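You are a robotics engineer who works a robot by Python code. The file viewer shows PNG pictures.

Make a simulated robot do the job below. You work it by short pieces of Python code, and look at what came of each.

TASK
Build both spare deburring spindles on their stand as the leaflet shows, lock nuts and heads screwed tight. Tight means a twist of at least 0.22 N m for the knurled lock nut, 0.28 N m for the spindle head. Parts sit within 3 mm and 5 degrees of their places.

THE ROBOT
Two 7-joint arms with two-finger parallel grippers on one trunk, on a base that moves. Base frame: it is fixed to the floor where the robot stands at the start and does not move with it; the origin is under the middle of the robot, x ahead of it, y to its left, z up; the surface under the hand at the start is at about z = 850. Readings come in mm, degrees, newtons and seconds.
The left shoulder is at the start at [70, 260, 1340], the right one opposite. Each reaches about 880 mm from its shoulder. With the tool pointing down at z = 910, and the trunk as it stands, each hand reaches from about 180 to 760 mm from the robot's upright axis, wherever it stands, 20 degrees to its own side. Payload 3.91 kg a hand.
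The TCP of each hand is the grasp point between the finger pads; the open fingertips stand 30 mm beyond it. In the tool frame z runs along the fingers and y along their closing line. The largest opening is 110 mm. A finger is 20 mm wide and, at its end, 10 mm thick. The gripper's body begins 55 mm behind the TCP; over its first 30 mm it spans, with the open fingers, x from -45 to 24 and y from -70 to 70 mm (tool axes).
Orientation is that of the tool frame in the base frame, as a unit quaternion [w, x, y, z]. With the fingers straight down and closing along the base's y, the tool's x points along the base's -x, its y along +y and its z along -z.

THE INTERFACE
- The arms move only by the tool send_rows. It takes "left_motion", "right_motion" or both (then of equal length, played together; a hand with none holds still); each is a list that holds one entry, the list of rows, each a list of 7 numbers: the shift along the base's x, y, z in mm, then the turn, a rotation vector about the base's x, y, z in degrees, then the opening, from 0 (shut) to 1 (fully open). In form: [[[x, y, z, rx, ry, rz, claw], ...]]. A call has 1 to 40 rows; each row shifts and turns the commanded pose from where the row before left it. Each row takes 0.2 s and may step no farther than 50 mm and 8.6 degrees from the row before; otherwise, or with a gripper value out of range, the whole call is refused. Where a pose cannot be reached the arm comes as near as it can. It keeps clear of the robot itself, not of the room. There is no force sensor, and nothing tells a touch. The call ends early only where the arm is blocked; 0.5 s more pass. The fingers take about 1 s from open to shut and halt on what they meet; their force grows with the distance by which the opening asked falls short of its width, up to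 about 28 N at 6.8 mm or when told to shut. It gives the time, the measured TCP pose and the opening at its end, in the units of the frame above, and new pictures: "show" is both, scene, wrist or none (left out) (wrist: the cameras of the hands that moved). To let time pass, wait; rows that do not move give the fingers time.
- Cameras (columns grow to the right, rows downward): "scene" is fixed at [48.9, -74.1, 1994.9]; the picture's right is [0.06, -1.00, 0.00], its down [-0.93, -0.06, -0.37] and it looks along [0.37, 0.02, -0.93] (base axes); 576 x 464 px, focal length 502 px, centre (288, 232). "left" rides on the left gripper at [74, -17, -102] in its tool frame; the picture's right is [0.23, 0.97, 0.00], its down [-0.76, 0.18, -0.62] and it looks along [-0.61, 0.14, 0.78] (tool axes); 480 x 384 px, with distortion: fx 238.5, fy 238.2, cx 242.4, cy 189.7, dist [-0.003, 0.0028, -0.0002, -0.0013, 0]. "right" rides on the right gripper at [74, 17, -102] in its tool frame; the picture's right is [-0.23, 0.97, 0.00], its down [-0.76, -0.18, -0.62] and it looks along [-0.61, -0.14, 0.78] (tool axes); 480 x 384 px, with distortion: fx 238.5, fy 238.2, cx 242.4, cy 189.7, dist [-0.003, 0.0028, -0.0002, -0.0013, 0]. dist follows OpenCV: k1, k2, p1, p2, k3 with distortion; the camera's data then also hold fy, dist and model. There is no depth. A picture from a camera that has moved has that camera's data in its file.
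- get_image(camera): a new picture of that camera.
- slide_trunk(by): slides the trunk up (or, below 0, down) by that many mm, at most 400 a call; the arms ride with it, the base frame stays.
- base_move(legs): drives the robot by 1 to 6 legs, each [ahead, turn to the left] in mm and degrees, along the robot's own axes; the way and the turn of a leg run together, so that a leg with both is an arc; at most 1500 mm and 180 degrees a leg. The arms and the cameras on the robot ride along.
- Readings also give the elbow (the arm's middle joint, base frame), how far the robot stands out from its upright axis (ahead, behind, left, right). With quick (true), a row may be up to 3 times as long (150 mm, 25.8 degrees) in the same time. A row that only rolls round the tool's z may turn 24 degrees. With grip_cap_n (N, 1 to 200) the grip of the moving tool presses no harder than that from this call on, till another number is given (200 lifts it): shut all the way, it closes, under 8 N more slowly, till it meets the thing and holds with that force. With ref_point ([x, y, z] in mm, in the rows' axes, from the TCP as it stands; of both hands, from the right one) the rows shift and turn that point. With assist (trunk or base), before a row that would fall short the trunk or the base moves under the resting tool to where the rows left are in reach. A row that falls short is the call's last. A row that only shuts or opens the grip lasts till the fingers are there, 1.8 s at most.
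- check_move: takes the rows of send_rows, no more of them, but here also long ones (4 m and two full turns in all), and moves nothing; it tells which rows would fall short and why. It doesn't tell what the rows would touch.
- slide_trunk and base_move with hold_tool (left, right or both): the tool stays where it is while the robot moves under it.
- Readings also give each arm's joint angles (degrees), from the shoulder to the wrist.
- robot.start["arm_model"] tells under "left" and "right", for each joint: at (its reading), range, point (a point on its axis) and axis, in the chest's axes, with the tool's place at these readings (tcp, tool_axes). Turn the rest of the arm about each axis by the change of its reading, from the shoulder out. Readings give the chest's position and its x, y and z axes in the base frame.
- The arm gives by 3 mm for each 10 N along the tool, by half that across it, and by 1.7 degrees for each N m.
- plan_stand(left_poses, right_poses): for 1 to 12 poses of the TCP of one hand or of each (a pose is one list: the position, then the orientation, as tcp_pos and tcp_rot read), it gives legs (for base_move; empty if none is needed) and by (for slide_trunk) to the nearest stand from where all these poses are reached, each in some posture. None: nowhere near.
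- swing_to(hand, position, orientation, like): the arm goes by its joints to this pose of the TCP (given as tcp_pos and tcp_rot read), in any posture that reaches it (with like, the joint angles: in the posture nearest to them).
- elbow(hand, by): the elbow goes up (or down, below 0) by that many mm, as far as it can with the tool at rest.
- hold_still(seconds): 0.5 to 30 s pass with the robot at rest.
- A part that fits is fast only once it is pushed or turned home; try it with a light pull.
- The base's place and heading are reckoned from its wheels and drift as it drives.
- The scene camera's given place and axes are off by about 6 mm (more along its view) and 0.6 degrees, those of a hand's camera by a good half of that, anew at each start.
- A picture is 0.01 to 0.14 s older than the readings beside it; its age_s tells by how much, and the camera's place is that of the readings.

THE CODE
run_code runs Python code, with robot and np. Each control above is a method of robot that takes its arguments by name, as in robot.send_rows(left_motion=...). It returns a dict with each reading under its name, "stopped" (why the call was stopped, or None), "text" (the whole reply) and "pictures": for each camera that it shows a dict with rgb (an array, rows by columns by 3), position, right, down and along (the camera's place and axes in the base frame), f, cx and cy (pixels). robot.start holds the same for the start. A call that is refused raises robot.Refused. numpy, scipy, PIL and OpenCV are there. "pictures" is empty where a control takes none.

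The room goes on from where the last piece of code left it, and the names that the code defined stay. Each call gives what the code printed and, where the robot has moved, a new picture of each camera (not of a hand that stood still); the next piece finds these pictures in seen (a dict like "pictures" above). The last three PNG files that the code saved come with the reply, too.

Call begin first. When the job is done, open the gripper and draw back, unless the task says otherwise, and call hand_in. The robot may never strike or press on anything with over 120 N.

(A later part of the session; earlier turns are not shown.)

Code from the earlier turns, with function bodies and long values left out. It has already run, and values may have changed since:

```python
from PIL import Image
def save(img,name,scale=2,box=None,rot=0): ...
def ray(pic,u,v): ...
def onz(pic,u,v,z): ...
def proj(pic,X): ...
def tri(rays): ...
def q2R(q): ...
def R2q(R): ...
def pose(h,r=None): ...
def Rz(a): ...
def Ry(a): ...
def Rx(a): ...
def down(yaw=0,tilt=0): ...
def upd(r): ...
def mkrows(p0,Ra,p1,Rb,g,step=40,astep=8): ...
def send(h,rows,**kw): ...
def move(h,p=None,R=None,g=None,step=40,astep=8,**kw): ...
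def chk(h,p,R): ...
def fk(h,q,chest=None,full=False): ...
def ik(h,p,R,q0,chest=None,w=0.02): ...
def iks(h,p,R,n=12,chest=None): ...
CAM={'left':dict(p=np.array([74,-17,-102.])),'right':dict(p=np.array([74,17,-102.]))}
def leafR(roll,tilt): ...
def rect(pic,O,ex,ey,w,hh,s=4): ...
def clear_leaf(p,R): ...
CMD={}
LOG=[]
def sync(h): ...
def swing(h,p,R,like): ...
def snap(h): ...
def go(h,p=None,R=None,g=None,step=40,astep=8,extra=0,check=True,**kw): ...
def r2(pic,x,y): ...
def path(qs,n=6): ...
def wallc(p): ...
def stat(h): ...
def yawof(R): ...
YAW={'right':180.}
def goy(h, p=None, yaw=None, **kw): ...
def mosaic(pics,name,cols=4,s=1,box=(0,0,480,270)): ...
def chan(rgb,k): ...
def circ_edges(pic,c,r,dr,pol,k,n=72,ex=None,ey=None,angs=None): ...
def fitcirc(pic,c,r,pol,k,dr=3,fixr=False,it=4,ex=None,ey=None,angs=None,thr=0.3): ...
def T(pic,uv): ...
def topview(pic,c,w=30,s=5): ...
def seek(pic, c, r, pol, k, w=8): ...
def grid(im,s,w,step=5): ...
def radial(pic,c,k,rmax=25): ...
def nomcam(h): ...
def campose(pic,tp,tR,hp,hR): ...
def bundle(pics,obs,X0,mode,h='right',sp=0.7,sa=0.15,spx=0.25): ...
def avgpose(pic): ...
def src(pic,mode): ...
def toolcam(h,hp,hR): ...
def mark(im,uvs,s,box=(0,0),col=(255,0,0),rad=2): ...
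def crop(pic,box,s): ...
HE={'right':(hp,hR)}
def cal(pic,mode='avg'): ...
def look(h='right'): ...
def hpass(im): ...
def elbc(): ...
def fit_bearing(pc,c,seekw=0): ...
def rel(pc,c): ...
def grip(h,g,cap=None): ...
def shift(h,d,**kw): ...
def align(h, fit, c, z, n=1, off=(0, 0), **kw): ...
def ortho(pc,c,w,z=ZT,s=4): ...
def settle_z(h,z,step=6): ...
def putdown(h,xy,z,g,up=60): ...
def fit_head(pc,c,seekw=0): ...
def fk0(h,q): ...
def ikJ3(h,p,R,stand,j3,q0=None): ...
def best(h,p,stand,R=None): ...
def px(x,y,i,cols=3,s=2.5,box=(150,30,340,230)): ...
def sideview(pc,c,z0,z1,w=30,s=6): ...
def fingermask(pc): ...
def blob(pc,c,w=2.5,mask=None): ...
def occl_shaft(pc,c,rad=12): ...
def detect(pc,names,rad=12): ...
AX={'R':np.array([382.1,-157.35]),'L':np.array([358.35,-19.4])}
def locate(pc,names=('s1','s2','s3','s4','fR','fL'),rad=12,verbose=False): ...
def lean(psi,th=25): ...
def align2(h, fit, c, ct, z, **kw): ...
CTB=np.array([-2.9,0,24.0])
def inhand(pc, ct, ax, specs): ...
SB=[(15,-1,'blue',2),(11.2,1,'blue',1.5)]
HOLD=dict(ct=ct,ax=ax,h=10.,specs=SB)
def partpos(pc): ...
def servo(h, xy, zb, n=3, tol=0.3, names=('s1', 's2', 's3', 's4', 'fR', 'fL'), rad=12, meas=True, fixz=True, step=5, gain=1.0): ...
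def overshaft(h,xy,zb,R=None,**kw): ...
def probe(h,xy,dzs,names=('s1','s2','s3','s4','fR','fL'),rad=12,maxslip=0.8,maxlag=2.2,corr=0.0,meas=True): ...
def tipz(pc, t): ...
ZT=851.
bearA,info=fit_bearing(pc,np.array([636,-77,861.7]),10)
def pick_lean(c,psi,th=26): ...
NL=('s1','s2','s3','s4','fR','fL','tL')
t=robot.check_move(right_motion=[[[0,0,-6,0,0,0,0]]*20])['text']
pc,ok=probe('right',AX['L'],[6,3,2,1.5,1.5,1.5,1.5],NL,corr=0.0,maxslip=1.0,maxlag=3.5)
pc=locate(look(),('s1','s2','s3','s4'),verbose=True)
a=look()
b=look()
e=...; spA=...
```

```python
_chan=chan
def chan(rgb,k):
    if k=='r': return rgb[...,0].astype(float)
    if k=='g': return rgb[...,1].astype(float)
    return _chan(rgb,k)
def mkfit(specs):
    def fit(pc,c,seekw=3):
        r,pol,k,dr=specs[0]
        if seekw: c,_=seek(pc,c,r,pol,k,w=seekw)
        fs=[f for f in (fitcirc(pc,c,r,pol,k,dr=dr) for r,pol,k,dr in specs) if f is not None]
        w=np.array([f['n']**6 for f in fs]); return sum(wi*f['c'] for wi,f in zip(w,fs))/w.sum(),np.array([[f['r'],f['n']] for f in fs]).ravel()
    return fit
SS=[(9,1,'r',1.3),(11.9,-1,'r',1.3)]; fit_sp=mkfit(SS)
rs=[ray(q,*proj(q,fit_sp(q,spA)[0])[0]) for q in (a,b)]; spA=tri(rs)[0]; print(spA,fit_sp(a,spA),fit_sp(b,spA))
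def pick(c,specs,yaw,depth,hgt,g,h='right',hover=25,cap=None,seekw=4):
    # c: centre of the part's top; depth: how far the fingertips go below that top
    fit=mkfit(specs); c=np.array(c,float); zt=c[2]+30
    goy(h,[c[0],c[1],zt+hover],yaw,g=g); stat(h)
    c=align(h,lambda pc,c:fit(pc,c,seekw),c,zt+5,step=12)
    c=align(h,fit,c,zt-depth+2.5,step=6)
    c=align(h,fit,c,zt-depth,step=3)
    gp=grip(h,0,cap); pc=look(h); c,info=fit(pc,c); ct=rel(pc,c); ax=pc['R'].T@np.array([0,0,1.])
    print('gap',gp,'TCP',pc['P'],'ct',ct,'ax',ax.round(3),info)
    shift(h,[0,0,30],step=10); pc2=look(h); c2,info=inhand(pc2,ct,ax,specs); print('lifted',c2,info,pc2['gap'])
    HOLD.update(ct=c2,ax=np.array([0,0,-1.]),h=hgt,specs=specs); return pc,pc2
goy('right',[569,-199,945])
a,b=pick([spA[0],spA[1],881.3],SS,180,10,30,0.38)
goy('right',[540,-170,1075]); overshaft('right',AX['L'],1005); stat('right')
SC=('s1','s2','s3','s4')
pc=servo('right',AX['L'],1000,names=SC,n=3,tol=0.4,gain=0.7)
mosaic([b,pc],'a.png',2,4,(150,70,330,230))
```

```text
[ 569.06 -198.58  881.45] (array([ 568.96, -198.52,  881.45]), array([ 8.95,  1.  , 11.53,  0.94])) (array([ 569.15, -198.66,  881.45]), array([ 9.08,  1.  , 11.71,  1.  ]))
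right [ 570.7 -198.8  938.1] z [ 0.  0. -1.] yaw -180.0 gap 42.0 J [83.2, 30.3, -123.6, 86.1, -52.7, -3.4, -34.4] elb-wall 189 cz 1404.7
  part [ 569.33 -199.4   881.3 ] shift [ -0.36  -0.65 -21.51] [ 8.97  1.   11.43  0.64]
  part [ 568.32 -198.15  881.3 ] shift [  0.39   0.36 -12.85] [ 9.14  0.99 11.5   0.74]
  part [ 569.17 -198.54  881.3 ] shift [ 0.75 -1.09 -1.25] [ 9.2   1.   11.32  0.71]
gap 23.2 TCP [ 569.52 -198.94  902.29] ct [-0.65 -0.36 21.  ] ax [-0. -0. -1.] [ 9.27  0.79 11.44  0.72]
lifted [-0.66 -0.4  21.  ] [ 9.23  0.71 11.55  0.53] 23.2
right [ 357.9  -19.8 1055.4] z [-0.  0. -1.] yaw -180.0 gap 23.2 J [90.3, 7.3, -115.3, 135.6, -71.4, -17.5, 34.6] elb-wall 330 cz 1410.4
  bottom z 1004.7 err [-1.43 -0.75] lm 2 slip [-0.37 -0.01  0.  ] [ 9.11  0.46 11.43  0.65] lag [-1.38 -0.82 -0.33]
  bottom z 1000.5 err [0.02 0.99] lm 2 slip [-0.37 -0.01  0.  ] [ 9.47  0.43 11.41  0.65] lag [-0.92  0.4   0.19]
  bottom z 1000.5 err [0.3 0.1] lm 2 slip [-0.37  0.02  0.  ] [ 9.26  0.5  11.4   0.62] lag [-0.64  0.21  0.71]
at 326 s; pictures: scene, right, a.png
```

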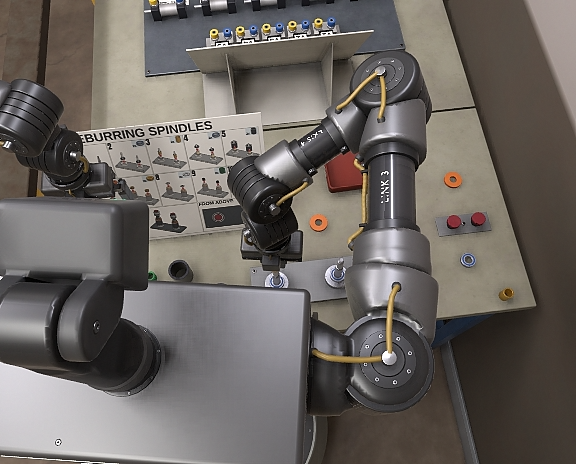

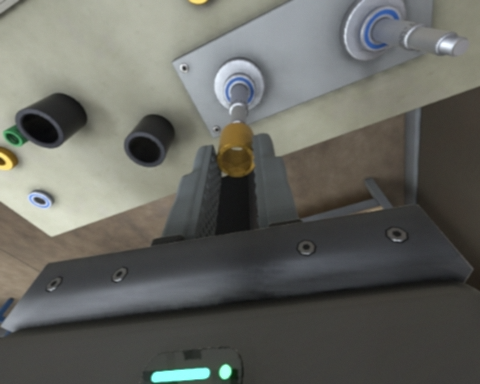

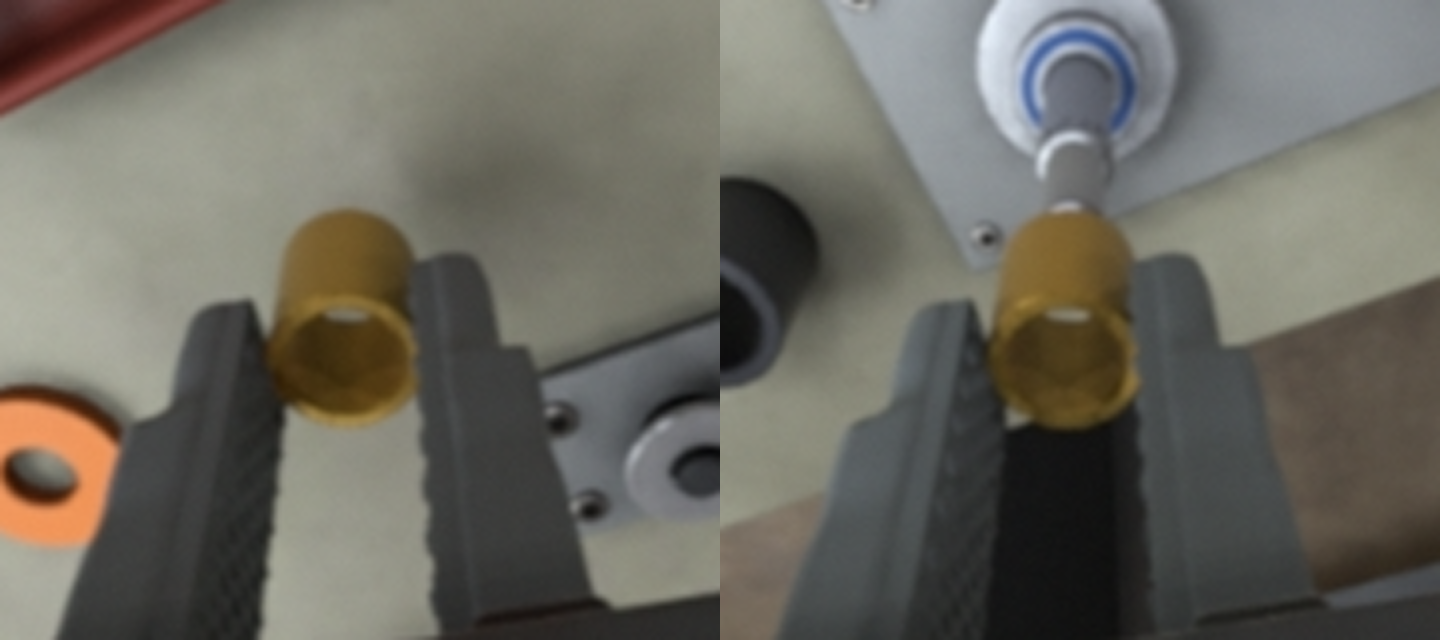

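```python
HOLD['ct']=np.array([-0.75,-0.1,21.0]); HOLD['specs']=[(11.7,-1,'yellow',1.2)]
def show(pcs,name='a.png',box=(150,70,330,230),s=4): mosaic(pcs,name,len(pcs) if len(pcs)<3 else 2,s,box)
shift('right',[0,0,-15],step=5); pc=servo('right',AX['L'],985,names=SC,n=1,tol=0.7,gain=0.7)
shift('right',[0,0,-30],step=5); pc=servo('right',AX['L'],954,names=SC,n=3,tol=0.4,gain=0.7); a=pc
pc,ok=probe('right',AX['L'],[3,3,3,3,5,8],SC,maxslip=1.5)
if ok: pc,ok=probe('right',AX['L'],[10,10,8],SC,corr=0.3,maxslip=1.5)
show([a,pc])
```

```text
bottom z 985.0 err [-0.27  0.64] lm 2 slip [ 0.46 -0.05 -0.  ] [11.72  0.62] lag [-1.11  1.06  0.16]
  bottom z 955.5 err [-0.19  0.39] lm 1 slip [ 0.87 -0.15 -0.  ] [11.69  0.54] lag [-1.    0.81  0.71]
  bottom z 954.1 err [-0.14  0.65] lm 1 slip [ 0.77 -0.17 -0.  ] [11.73  0.49] lag [-1.11  1.34  0.84]
  bottom z 954.1 err [ 0.22 -0.26] lm 1 slip [ 0.67 -0.23  0.  ] [11.68  0.49] lag [-0.85  0.89  0.9 ]
  bottom z 950.5 err [ 0.33 -0.05] lm 1 slip [ 0.87 -0.16 -0.  ] lag -0.5 gap 23.2 [11.74  0.47]
  bottom z 948.1 err [ 0.4  -0.27] lm 1 slip [ 0.89 -0.24 -0.  ] lag 0.0 gap 23.2 [11.67  0.49]
  bottom z 944.5 err [ 0.3  -0.34] lm 1 slip [ 0.95 -0.27  0.  ] lag -0.5 gap 23.2 [11.71  0.5 ]
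  bottom z 941.5 err [ 0.37 -0.19] lm 1 slip [ 0.93 -0.27  0.  ] lag -0.5 gap 23.2 [11.69  0.46]
  bottom z 937.4 err [ 0.31 -0.83] lm 1 slip [ 1.37 -0.41  0.  ] lag 0.4 gap 23.2 [11.39  0.47]
  bottom z 928.9 err [ 0.46 -0.67] lm 1 slip [ 0.75 -0.25 -0.  ] lag -0.2 gap 23.2 [11.82  0.58]
  bottom z 919.1 err [ 0.19 -0.36] lm 1 slip [ 1.42 -0.6   0.  ] lag 0.2 gap 23.2 [11.33  0.43]
  -> contact
at 334 s; pictures: scene, right, a.png
```

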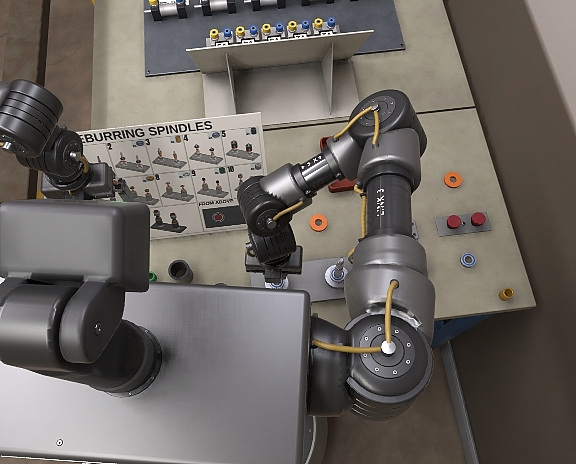

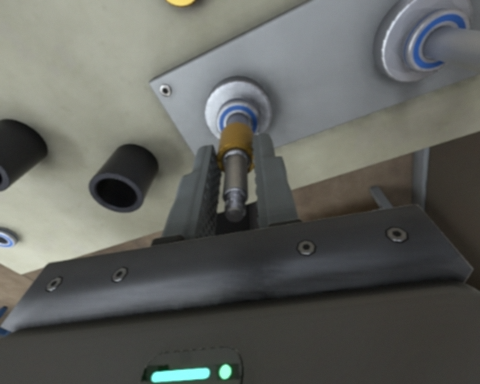

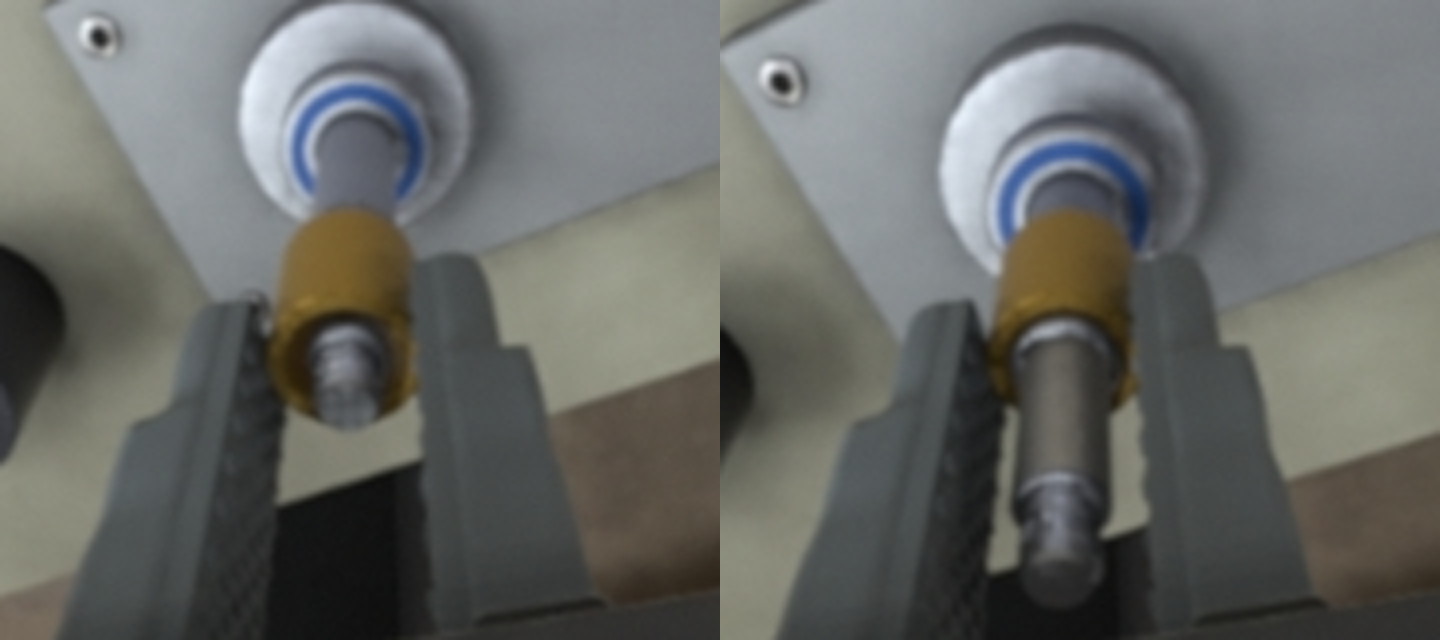

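```python
pc,ok=probe('right',AX['L'],[10,8,3,2,1.5,1.5,1.5,1.5],SC,corr=0.2,maxlag=2.5,meas=False); a=pc
shift('right',[0,0,2.5],check=False); grip('right',0.38); b=look()
shift('right',[0,0,105],step=20)
goy('right',[420,-200,1050]); goy('right',[430,-400,1000],200); stat('right')
goy('right',[400,-470,980],250); stat('right'); pc=look()
show([a,b]); Image.fromarray(ortho(pc,[390,-520],121,ZT,4)).save('b.png')
```

```text
bottom z 909.1 err [ 0.38 -0.71] lm 1 slip [0. 0. 0.] lag 0.0 gap 23.2 
  bottom z 901.2 err [-0.38 -0.58] lm 1 slip [0. 0. 0.] lag 0.1 gap 23.2 
  bottom z 898.3 err [-0.13 -0.43] lm 1 slip [0. 0. 0.] lag 0.3 gap 23.2 
  bottom z 896.6 err [ 0.09 -0.48] lm 1 slip [0. 0. 0.] lag 0.5 gap 23.2 
  bottom z 895.1 err [ 0.02 -0.39] lm 1 slip [0. 0. 0.] lag 0.5 gap 23.2 
  bottom z 894.9 err [ 0.14 -0.37] lm 1 slip [0. 0. 0.] lag 1.8 gap 23.2 
  bottom z 894.8 err [-0.   -0.26] lm 1 slip [0. 0. 0.] lag 3.2 gap 23.2 
  -> contact
right [ 429.4 -399.7  999.9] z [-0.  0. -1.] yaw -159.9 gap 42.1 J [89.8, 69.8, -122.4, 108.0, -58.7, -9.4, -75.4] elb-wall 46 cz 1407.6
right [ 398.7 -469.   982.5] z [ 0.  0. -1.] yaw -110.0 gap 42.1 J [88.7, 77.1, -125.3, 101.1, -54.0, -6.6, -138.9] elb-wall 42 cz 1407.6
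at 346 s; pictures: scene, right, a.png, b.png
```

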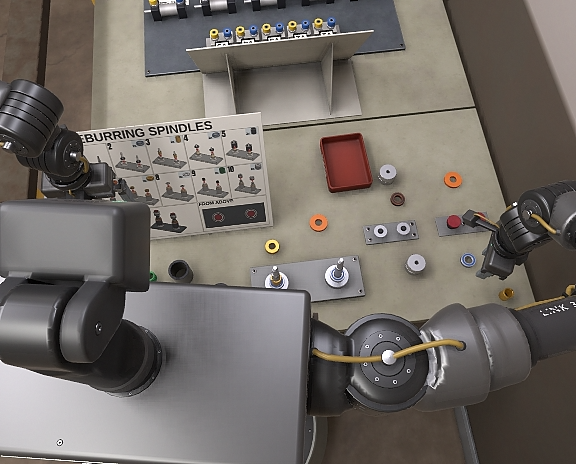

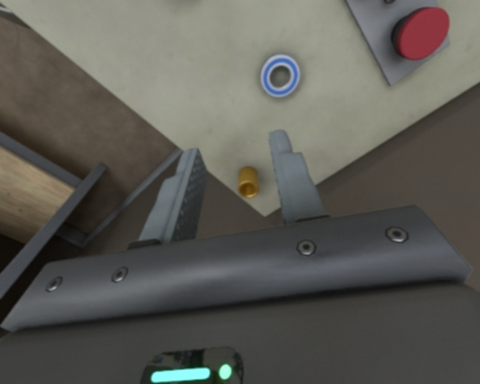

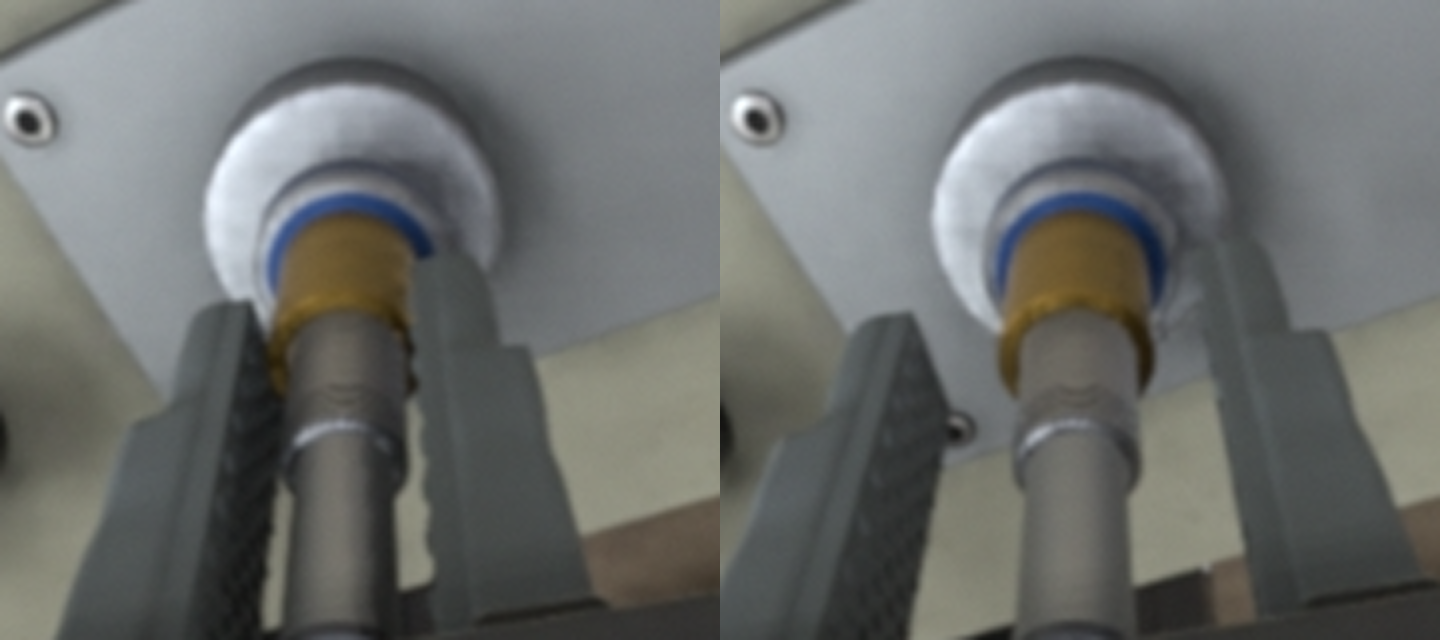

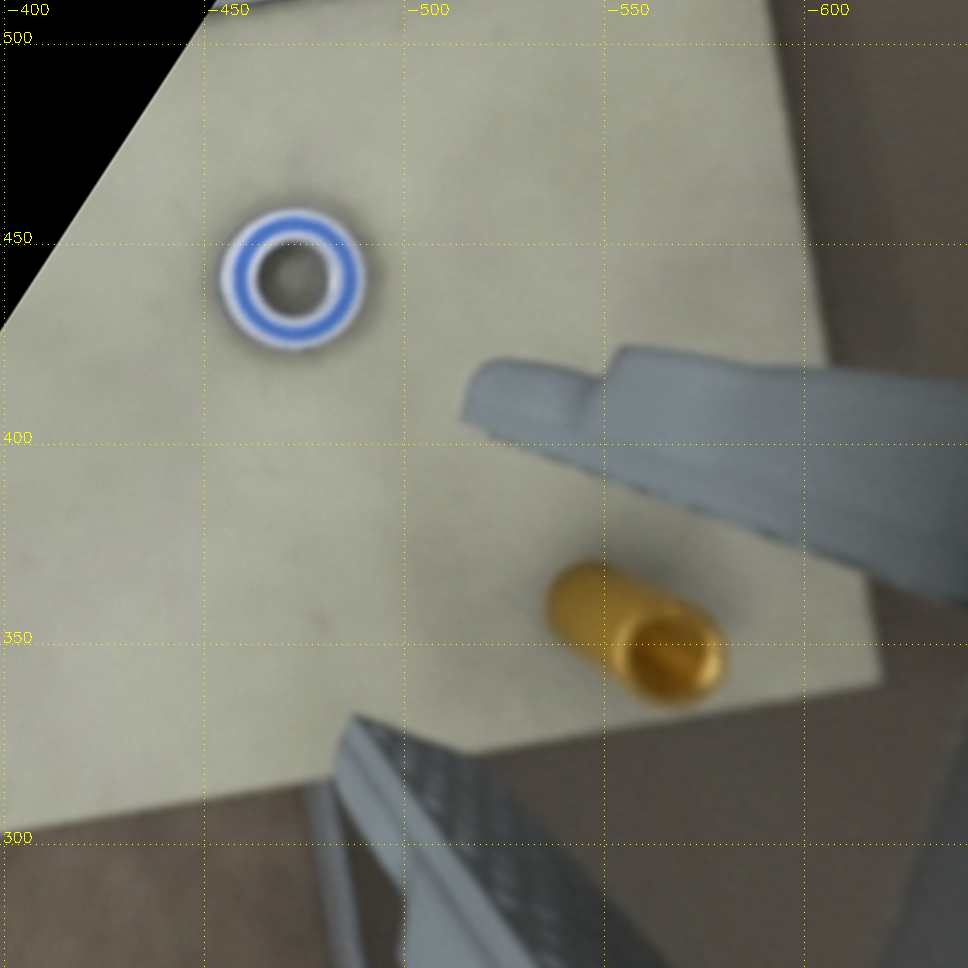

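```python
spB,info=fit_sp(pc,np.array([360,-547,881.3]),5); print(spB,info)
goy('right',[375,-520,950],255,step=20); stat('right')
a,b=pick(spB,SS,258,10,30,0.38)
stat('right')
goy('right',[390,-470,990],240); goy('right',[400,-330,1075],200); stat('right')
show([a,b])
```

```text
[ 359.44 -545.01  881.3 ] [ 8.58  0.72 12.63  0.47]
right [ 374.8 -518.9  951. ] z [-0.01  0.   -1.  ] yaw -105.2 gap 42.1 J [83.7, 79.1, -127.1, 92.4, -46.9, -2.5, -153.0] elb-wall 40 cz 1407.6
right [ 359.2 -544.6  937.2] z [-0.    0.01 -1.  ] yaw -102.0 gap 42.1 J [81.0, 79.8, -128.1, 88.1, -43.2, 0.1, -159.9] elb-wall 40 cz 1408.2
  part [ 359.06 -545.52  881.3 ] shift [ -0.07  -1.57 -21.3 ] [ 8.62  0.97 11.33  0.81]
  part [ 358.97 -545.72  881.3 ] shift [ -0.32  -0.26 -12.22] [ 8.66  0.88 11.27  0.58]
  part [ 358.85 -546.21  881.3 ] shift [ 0.17  0.36 -3.17] [ 8.67  0.82 11.37  0.81]
gap 22.7 TCP [ 358.78 -545.95  900.63] ct [ 0.46 -0.11 19.34] ax [ 0.   -0.01 -1.  ] [ 9.28  0.53 11.16  0.68]
lifted [ 0.44 -0.02 19.34] [ 9.22  0.53 11.11  0.71] 22.7
right [ 359.9 -545.3  930.7] z [-0.    0.01 -1.  ] yaw -102.2 gap 22.7 J [78.9, 79.1, -127.3, 87.1, -42.0, 0.4, -159.8] elb-wall 39 cz 1408.2
right [ 397.1 -331.4 1077.2] z [ 0.  0. -1.] yaw -160.1 gap 22.7 J [92.7, 70.1, -109.9, 129.3, -75.7, -10.3, -53.0] elb-wall 48 cz 1408.4
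at 356 s; pictures: scene, right, a.png
```

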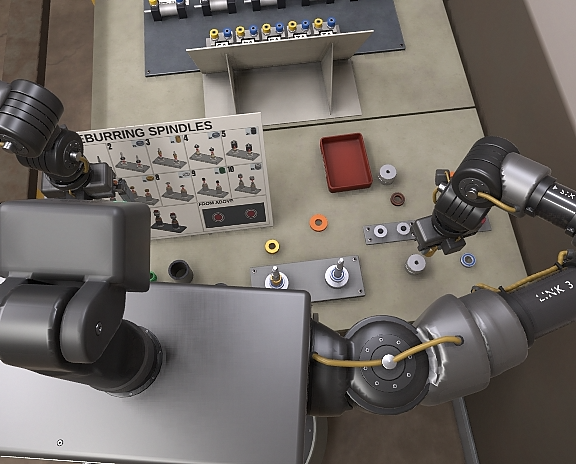

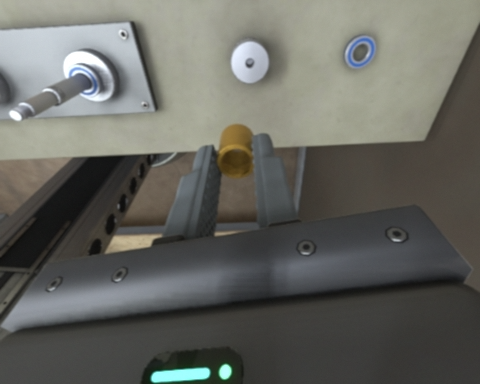

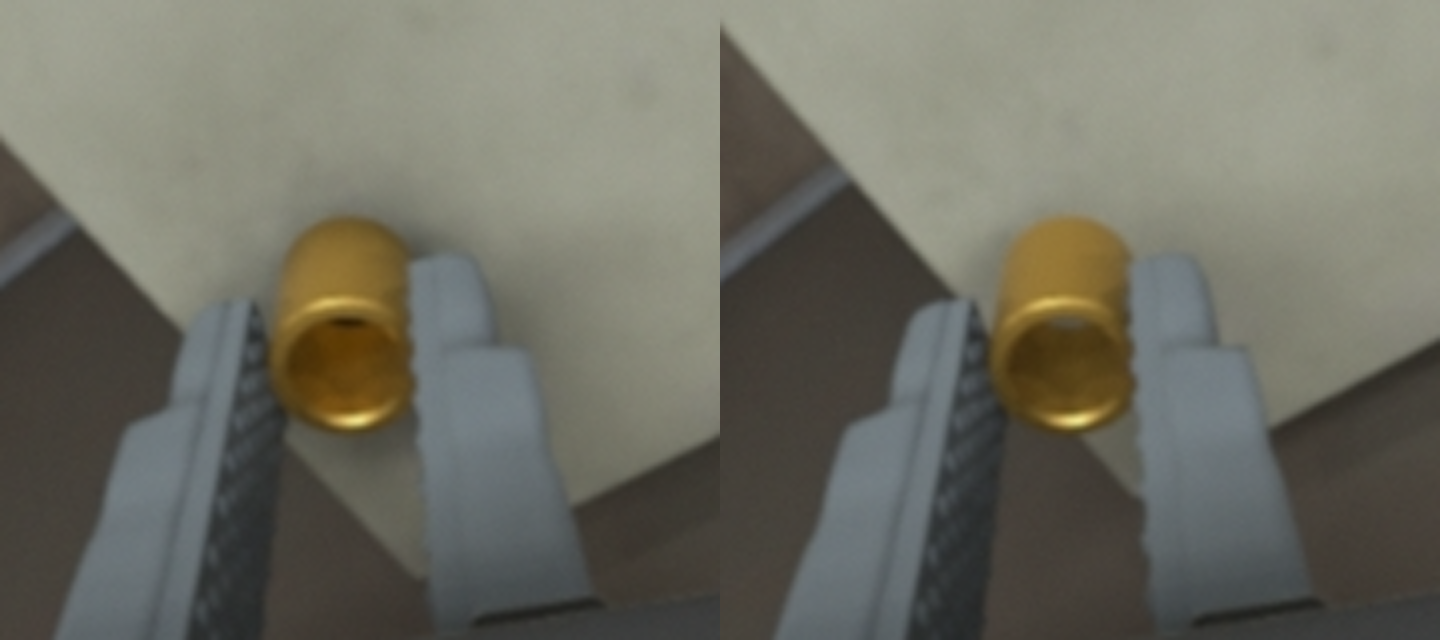

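```python
def silh(pc,ct,r,hgt,k,pol,dr=2.0,span=40):
    # radial offsets of the outline: near lower rim and far upper rim (tool frame)
    R=pc['R']; c=pc['P']+R@ct; ex,ey=R[:,0],R[:,1]; hp_=HE[pc['hand']][0]; a0=np.degrees(np.arctan2(hp_[1],hp_[0]))
    out=[]
    for cc,ang in ((c+R[:,2]*hgt,a0),(c,a0+180)):
        a,rr,s,ok,e=circ_edges(pc,cc,r,dr,pol,k,ex=ex,ey=ey,angs=ang+np.linspace(-span,span,21))
        out.append((np.median(rr[ok])-r)/np.cos(np.radians(a0)) if ok.sum()>5 else np.nan)
    return ct[0]+(out[0]-out[1])/2,np.array(out)
pc=look(); print('now',silh(pc,np.array([-0.5,-0.1,19.34]),11.8,30,'yellow',-1), silh(b,np.array([-0.5,-0.1,19.34]),11.8,30,'yellow',-1))
old=[cal(p) for p in LOG if p['hand']=='right' and abs(p['gap']-23.2)<0.05]
print('first spacer',[silh(p,np.array([-0.75,-0.1,21.0]),11.8,30,'yellow',-1) for p in old[1:4]])
```

```text
now (np.float64(-0.96752604035436), array([-0.99, -0.05])) (np.float64(-0.5779210067257267), array([-0.99, -0.83]))
first spacer [(np.float64(-0.75), array([-0.36, -0.36])), (np.float64(-0.8279210067257267), array([-0.21, -0.05])), (np.float64(-0.8538946756343022), array([-0.31, -0.1 ]))]
at 356 s; pictures: none, as the robot has not moved
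```

```python
HOLD['ct']=np.array([-0.8,-0.1,19.34])
def thread_on(side,seat,yaw=180,names=SC,rad=12,push=2.5,g=0.4,up=None,start=1000):
    xy=AX[side]
    goy('right',np.r_[xy,start+8+HOLD['h']+HOLD['ct'][2]],yaw); overshaft('right',xy,start+4); stat('right')
    pc=servo('right',xy,start,names=names,n=2,tol=0.5,gain=0.7,meas=False,rad=rad)
    shift('right',[0,0,985-start],step=5); pc=servo('right',xy,985,names=names,n=1,tol=0.7,gain=0.7,meas=False,rad=rad)
    shift('right',[0,0,-30],step=5); pc=servo('right',xy,954,names=names,n=3,tol=0.4,gain=0.7,meas=False,rad=rad); a=pc
    z=954; steps=[]
    while z-seat>3.1:
        d=3 if z>941 else min(10,z-seat-3); steps.append(d); z-=d
    pc,ok=probe('right',xy,steps,names,rad=rad,corr=0.2,meas=False)
    if not ok: return a,pc,False
    pc,ok=probe('right',xy,[2]+[1.5]*5,names,rad=rad,maxlag=push,meas=False)
    return a,pc,(not ok) and abs(partpos(pc)[2]-HOLD['h']-seat)<1.8
def letgo(g,up,back=2.5):
    shift('right',[0,0,back],check=False); grip('right',g); b=look(); go('right',np.r_[CMD['right'][0][:2],up],step=20); return b
a,pc,ok=thread_on('R',895); print(ok)
if ok: b=letgo(0.38,1050); show([pc,b])
else: show([a,pc])
```

```text
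right [ 382.9 -156.  1053.6] z [ 0.  0. -1.] yaw -179.8 gap 22.7 J [91.7, 35.4, -117.6, 139.2, -70.8, -18.8, 9.2] elb-wall 166 cz 1405.1
  bottom z 1005.0 err [0.34 1.04] lm 4  lag [0.34 1.06 1.02]
  bottom z 999.6 err [-1.02 -0.26] lm 4  lag [-0.81  0.47  0.59]
  bottom z 1000.3 err [-0.93 -0.03] lm 4  lag [-1.43  0.52  0.89]
  bottom z 985.6 err [ 0.42 -0.36] lm 4  lag [-0.07  0.2   1.17]
  bottom z 955.4 err [-0.65  0.37] lm 4  lag [-1.16  0.92  0.99]
  bottom z 953.7 err [-0.08  0.48] lm 4  lag [-1.03  1.29  0.73]
  bottom z 954.0 err [ 0.82 -0.64] lm 4  lag [-0.18  0.51  0.77]
  bottom z 954.2 err [ 0.75 -0.54] lm 4  lag [0.32 0.16 0.93]
  bottom z 950.7 err [-0.05  0.33] lm 4 slip [0. 0. 0.] lag -0.4 gap 22.7 
  bottom z 947.4 err [-0.58 -0.2 ] lm 4 slip [0. 0. 0.] lag -0.8 gap 22.7 
  bottom z 946.1 err [-0.31 -0.16] lm 4 slip [0. 0. 0.] lag 0.9 gap 22.7 
  bottom z 942.4 err [-0.17 -0.09] lm 4 slip [0. 0. 0.] lag 0.2 gap 22.7 
  bottom z 939.2 err [ 0.25 -0.3 ] lm 4 slip [0. 0. 0.] lag 0.0 gap 22.7 
  bottom z 929.7 err [-0.4  -0.59] lm 4 slip [0. 0. 0.] lag 0.5 gap 22.7 
  bottom z 919.1 err [-0.39 -0.52] lm 4 slip [0. 0. 0.] lag -0.0 gap 22.7 
  bottom z 909.3 err [-0.   -0.45] lm 4 slip [0. 0. 0.] lag 0.1 gap 22.7 
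  bottom z 900.6 err [ 0.16 -0.8 ] lm 4 slip [0. 0. 0.] lag 1.4 gap 22.7 
  bottom z 899.2 err [-0.34 -0.66] lm 4 slip [0. 0. 0.] lag 1.0 gap 22.7 
  bottom z 896.8 err [-0.09 -0.76] lm 4 slip [0. 0. 0.] lag -0.5 gap 22.7 
  bottom z 896.8 err [-0.02 -0.73] lm 4 slip [0. 0. 0.] lag 1.1 gap 22.7 
  bottom z 895.5 err [ 0.33 -0.7 ] lm 4 slip [0. 0. 0.] lag 1.2 gap 22.7 
  !! off by [-0.06 -1.92  4.63] [-0.11 -0.11  0.34]
  bottom z 895.3 err [ 0.27 -0.69] lm 4 slip [0. 0. 0.] lag 2.6 gap 22.7 
  -> contact
True
at 376 s; pictures: scene, right, a.png
```

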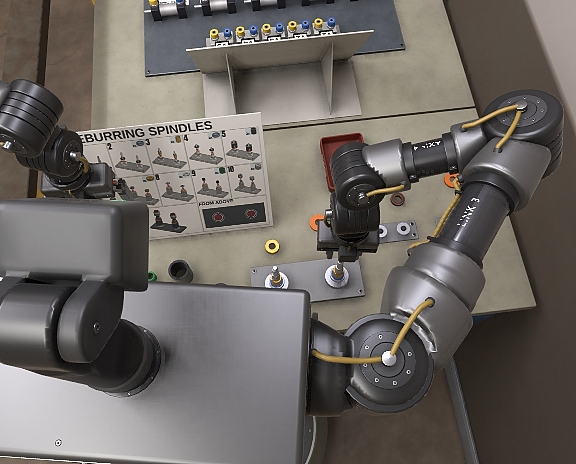

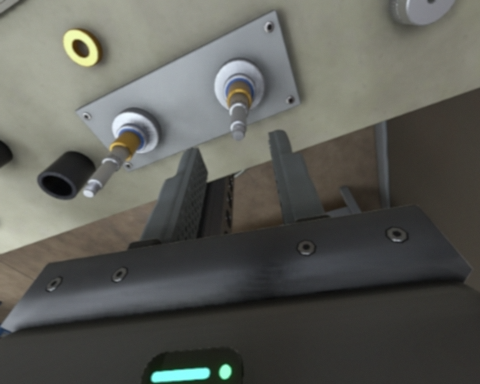

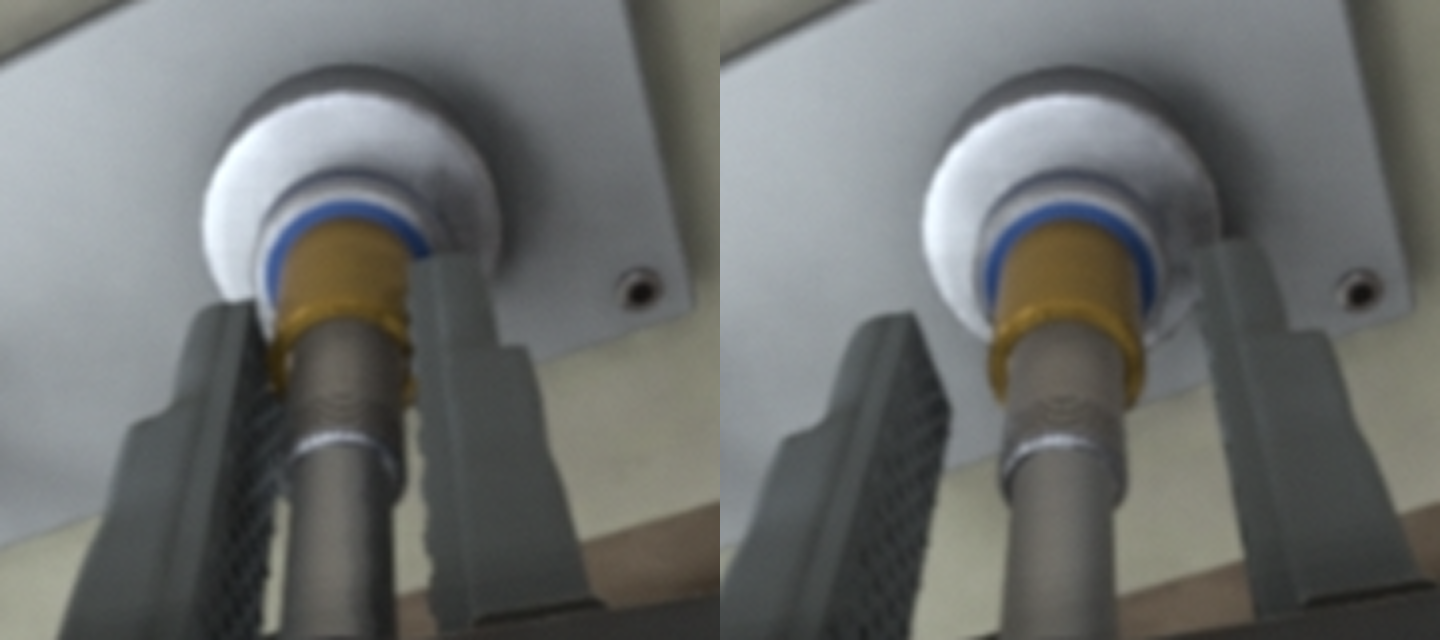

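```python
goy('right',[430,-330,1050],190,g=0.48); goy('right',[442,-472,960],200); stat('right')
pc=look(); bearC,info=fit_bearing(pc,np.array([442,-472,861.7]),8); print(bearC,info)
a,b=pick(bearC,SB,200,8.5,11,0.48)
goy('right',[430,-400,980]); goy('right',[400,-260,1060],180)
a,pc,ok=thread_on('R',925); print(ok)
if ok: b=letgo(0.48,1050); show([pc,b])
else: show([a,pc])
```

```text
right [ 441.2 -474.7  963.4] z [-0.01  0.   -1.  ] yaw -159.9 gap 52.7 J [84.3, 69.9, -123.7, 90.5, -51.1, -1.9, -90.4] elb-wall 48 cz 1408.8
[ 441.72 -469.91  861.7 ] (np.float64(14.82), np.float64(11.34), np.float64(1.0), np.float64(1.0))
right [ 439.8 -471.2  919.1] z [-0.01  0.01 -1.  ] yaw -160.0 gap 52.7 J [76.6, 66.6, -122.2, 86.0, -45.3, -2.1, -90.8] elb-wall 52 cz 1407.7
  part [ 440.97 -469.33  861.7 ] shift [  0.98   1.8  -22.2 ] [14.82  1.   11.5   1.  ]
  part [ 441.59 -470.18  861.7 ] shift [ -0.53  -0.48 -10.29] [14.7   1.   11.43  1.  ]
  part [ 441.05 -469.1   861.7 ] shift [-0.54 -0.62 -4.35] [14.76  1.   11.5   1.  ]
gap 33.4 TCP [ 440.44 -469.18  882.81] ct [ 0.43 -0.41 21.11] ax [-0.   -0.01 -1.  ] [14.79  1.   11.53  1.  ]
lifted [ 0.4  -0.42 21.11] [14.82  1.   11.54  1.  ] 33.1
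right [ 381.7 -157.1 1036.5] z [ 0.  0. -1.] yaw -179.9 gap 33.1 J [86.9, 35.7, -118.2, 136.0, -69.9, -23.0, 5.8] elb-wall 164 cz 1414.7
  bottom z 1004.1 err [0.15 1.12] lm 4  lag [0.12 1.06 0.13]
  bottom z 1000.8 err [-1.09  0.08] lm 4  lag [-1.02  0.82  0.9 ]
  bottom z 1000.3 err [-0.1  -0.95] lm 4  lag [-0.79 -0.16  1.18]
  bottom z 985.5 err [ 0.07 -0.35] lm 4  lag [-0.61  0.46  1.38]
  bottom z 955.4 err [-0.42 -0.37] lm 4  lag [-1.08  0.41  1.28]
  bottom z 955.4 err [-0.37 -0.4 ] lm 4  lag [-1.34  0.13  2.66]
  bottom z 953.7 err [ 1.06 -0.45] lm 4  lag [-0.16 -0.19  2.34]
  bottom z 954.3 err [-0.53  0.23] lm 4  lag [-1.05  0.16  2.66]
  bottom z 950.9 err [-0.29  0.37] lm 4 slip [0. 0. 0.] lag -0.4 gap 33.1 
  bottom z 947.8 err [-0.32  0.07] lm 4 slip [0. 0. 0.] lag -0.6 gap 33.1 
  bottom z 945.2 err [-0.19 -0.1 ] lm 4 slip [0. 0. 0.] lag -0.1 gap 33.1 
  bottom z 941.9 err [-0.12 -0.18] lm 4 slip [0. 0. 0.] lag -0.4 gap 33.1 
  bottom z 938.4 err [-0.12 -0.3 ] lm 4 slip [0. 0. 0.] lag -0.9 gap 33.1 
  bottom z 928.5 err [-0.42 -0.1 ] lm 4 slip [0. 0. 0.] lag -0.8 gap 33.1 
  bottom z 928.3 err [-0.45 -0.03] lm 4 slip [0. 0. 0.] lag 0.0 gap 33.1 
  bottom z 926.0 err [-0.21 -0.39] lm 4 slip [0. 0. 0.] lag -0.4 gap 33.1 
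  bottom z 924.1 err [-0.19 -0.34] lm 4 slip [0. 0. 0.] lag -0.7 gap 33.1 
  bottom z 923.6 err [-0.18 -0.48] lm 4 slip [0. 0. 0.] lag 0.3 gap 33.1 
  bottom z 923.5 err [-0.28 -0.29] lm 4 slip [0. 0. 0.] lag 1.7 gap 33.1 
  !! off by [-1.77  0.25  5.23] [0.   0.   0.23]
  bottom z 923.4 err [-0.24 -0.13] lm 4 slip [0. 0. 0.] lag 3.0 gap 33.1 
  -> contact
True
at 406 s; pictures: scene, right, a.png
```

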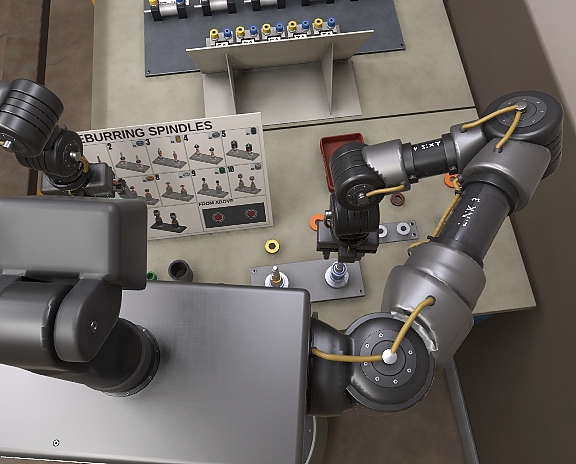

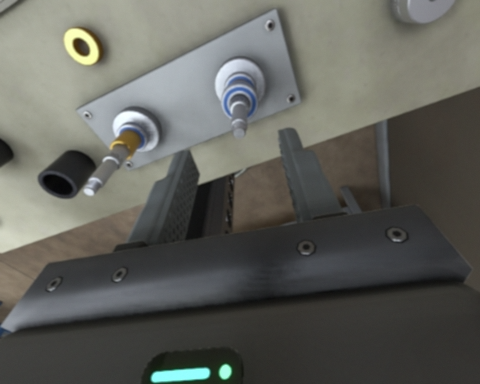

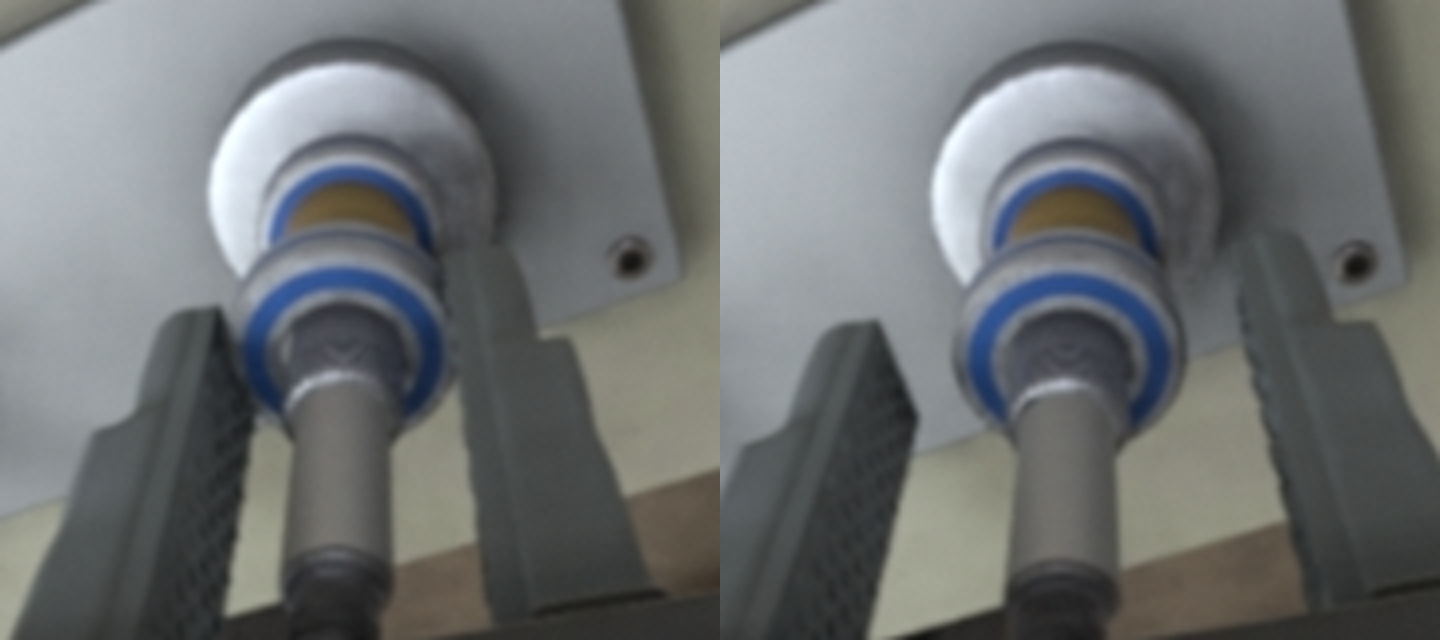

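```python
goy('right',[470,-300,1060],180)
sync('left'); YAW['left']=189.3
CAM['left']['R']=nomcam('left')[0]; HE['left']=(CAM['left']['p'].copy(),CAM['left']['R'].copy())
CL=[]
for p,y in [([390,310,1060],180),([360,310,970],180),([350,310,965],225),([350,310,965],270),([350,310,965],135),([350,310,965],90),([350,310,965],45),([370,300,1020],90),([370,300,1020],270),([330,320,940],180)]:
    try:
        goy('left',p,y); CL.append(look('left')); stat('left')
    except RuntimeError as e: print(p,y,e)
mosaic(CL,'a.png',3)
```

```text
left [ 389.2  308.4 1059.2] z [ 0. -0. -1.] yaw 179.8 gap 109.8 J [89.8, 30.1, -117.7, 137.1, -70.4, -20.3, 14.0] elb-wall 1035 cz 1421.9
left [360.  307.4 969.5] z [ 0. -0. -1.] yaw 179.8 gap 109.8 J [76.6, 29.2, -121.7, 130.4, -66.7, -33.4, 8.1] elb-wall 1030 cz 1413.7
left [348.6 307.7 966.3] z [ 0.  0. -1.] yaw -135.0 gap 109.8 J [75.0, 28.8, -122.0, 131.1, -67.3, -35.4, 54.7] elb-wall 1028 cz 1414.9
left [350.  309.5 966. ] z [ 0.  0. -1.] yaw -89.7 gap 109.8 J [75.0, 29.0, -121.5, 131.3, -67.9, -35.1, 100.2] elb-wall 1028 cz 1414.0
left [350.5 309.  965.6] z [-0.  0. -1.] yaw 134.7 gap 109.8 J [74.9, 28.8, -121.9, 130.7, -67.4, -35.2, -35.9] elb-wall 1031 cz 1417.2
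left [348.9 308.3 966.9] z [-0.  0. -1.] yaw 90.2 gap 109.8 J [75.0, 28.7, -122.0, 130.9, -67.3, -35.1, -80.2] elb-wall 1025 cz 1415.4
left [349.9 308.6 966.1] z [ 0.  0. -1.] yaw 44.9 gap 109.8 J [76.0, 28.3, -123.3, 131.3, -66.3, -35.3, -125.2] elb-wall 1021 cz 1413.9
left [ 368.9  299.1 1021.5] z [-0.  0. -1.] yaw 90.2 gap 109.8 J [85.3, 26.7, -120.6, 136.5, -69.2, -26.2, -73.1] elb-wall 1009 cz 1411.8
left [ 369.3  298.8 1021. ] z [ 0. -0. -1.] yaw -90.0 gap 109.8 J [87.2, 25.5, -124.2, 136.3, -65.6, -26.7, 106.5] elb-wall 1006 cz 1414.5
left [329.8 320.9 939.8] z [ 0.  0. -1.] yaw -179.8 gap 109.8 J [70.9, 30.6, -124.1, 129.4, -63.9, -39.9, 5.2] elb-wall 1042 cz 1415.5
at 430 s; pictures: scene, right, left, a.png
```

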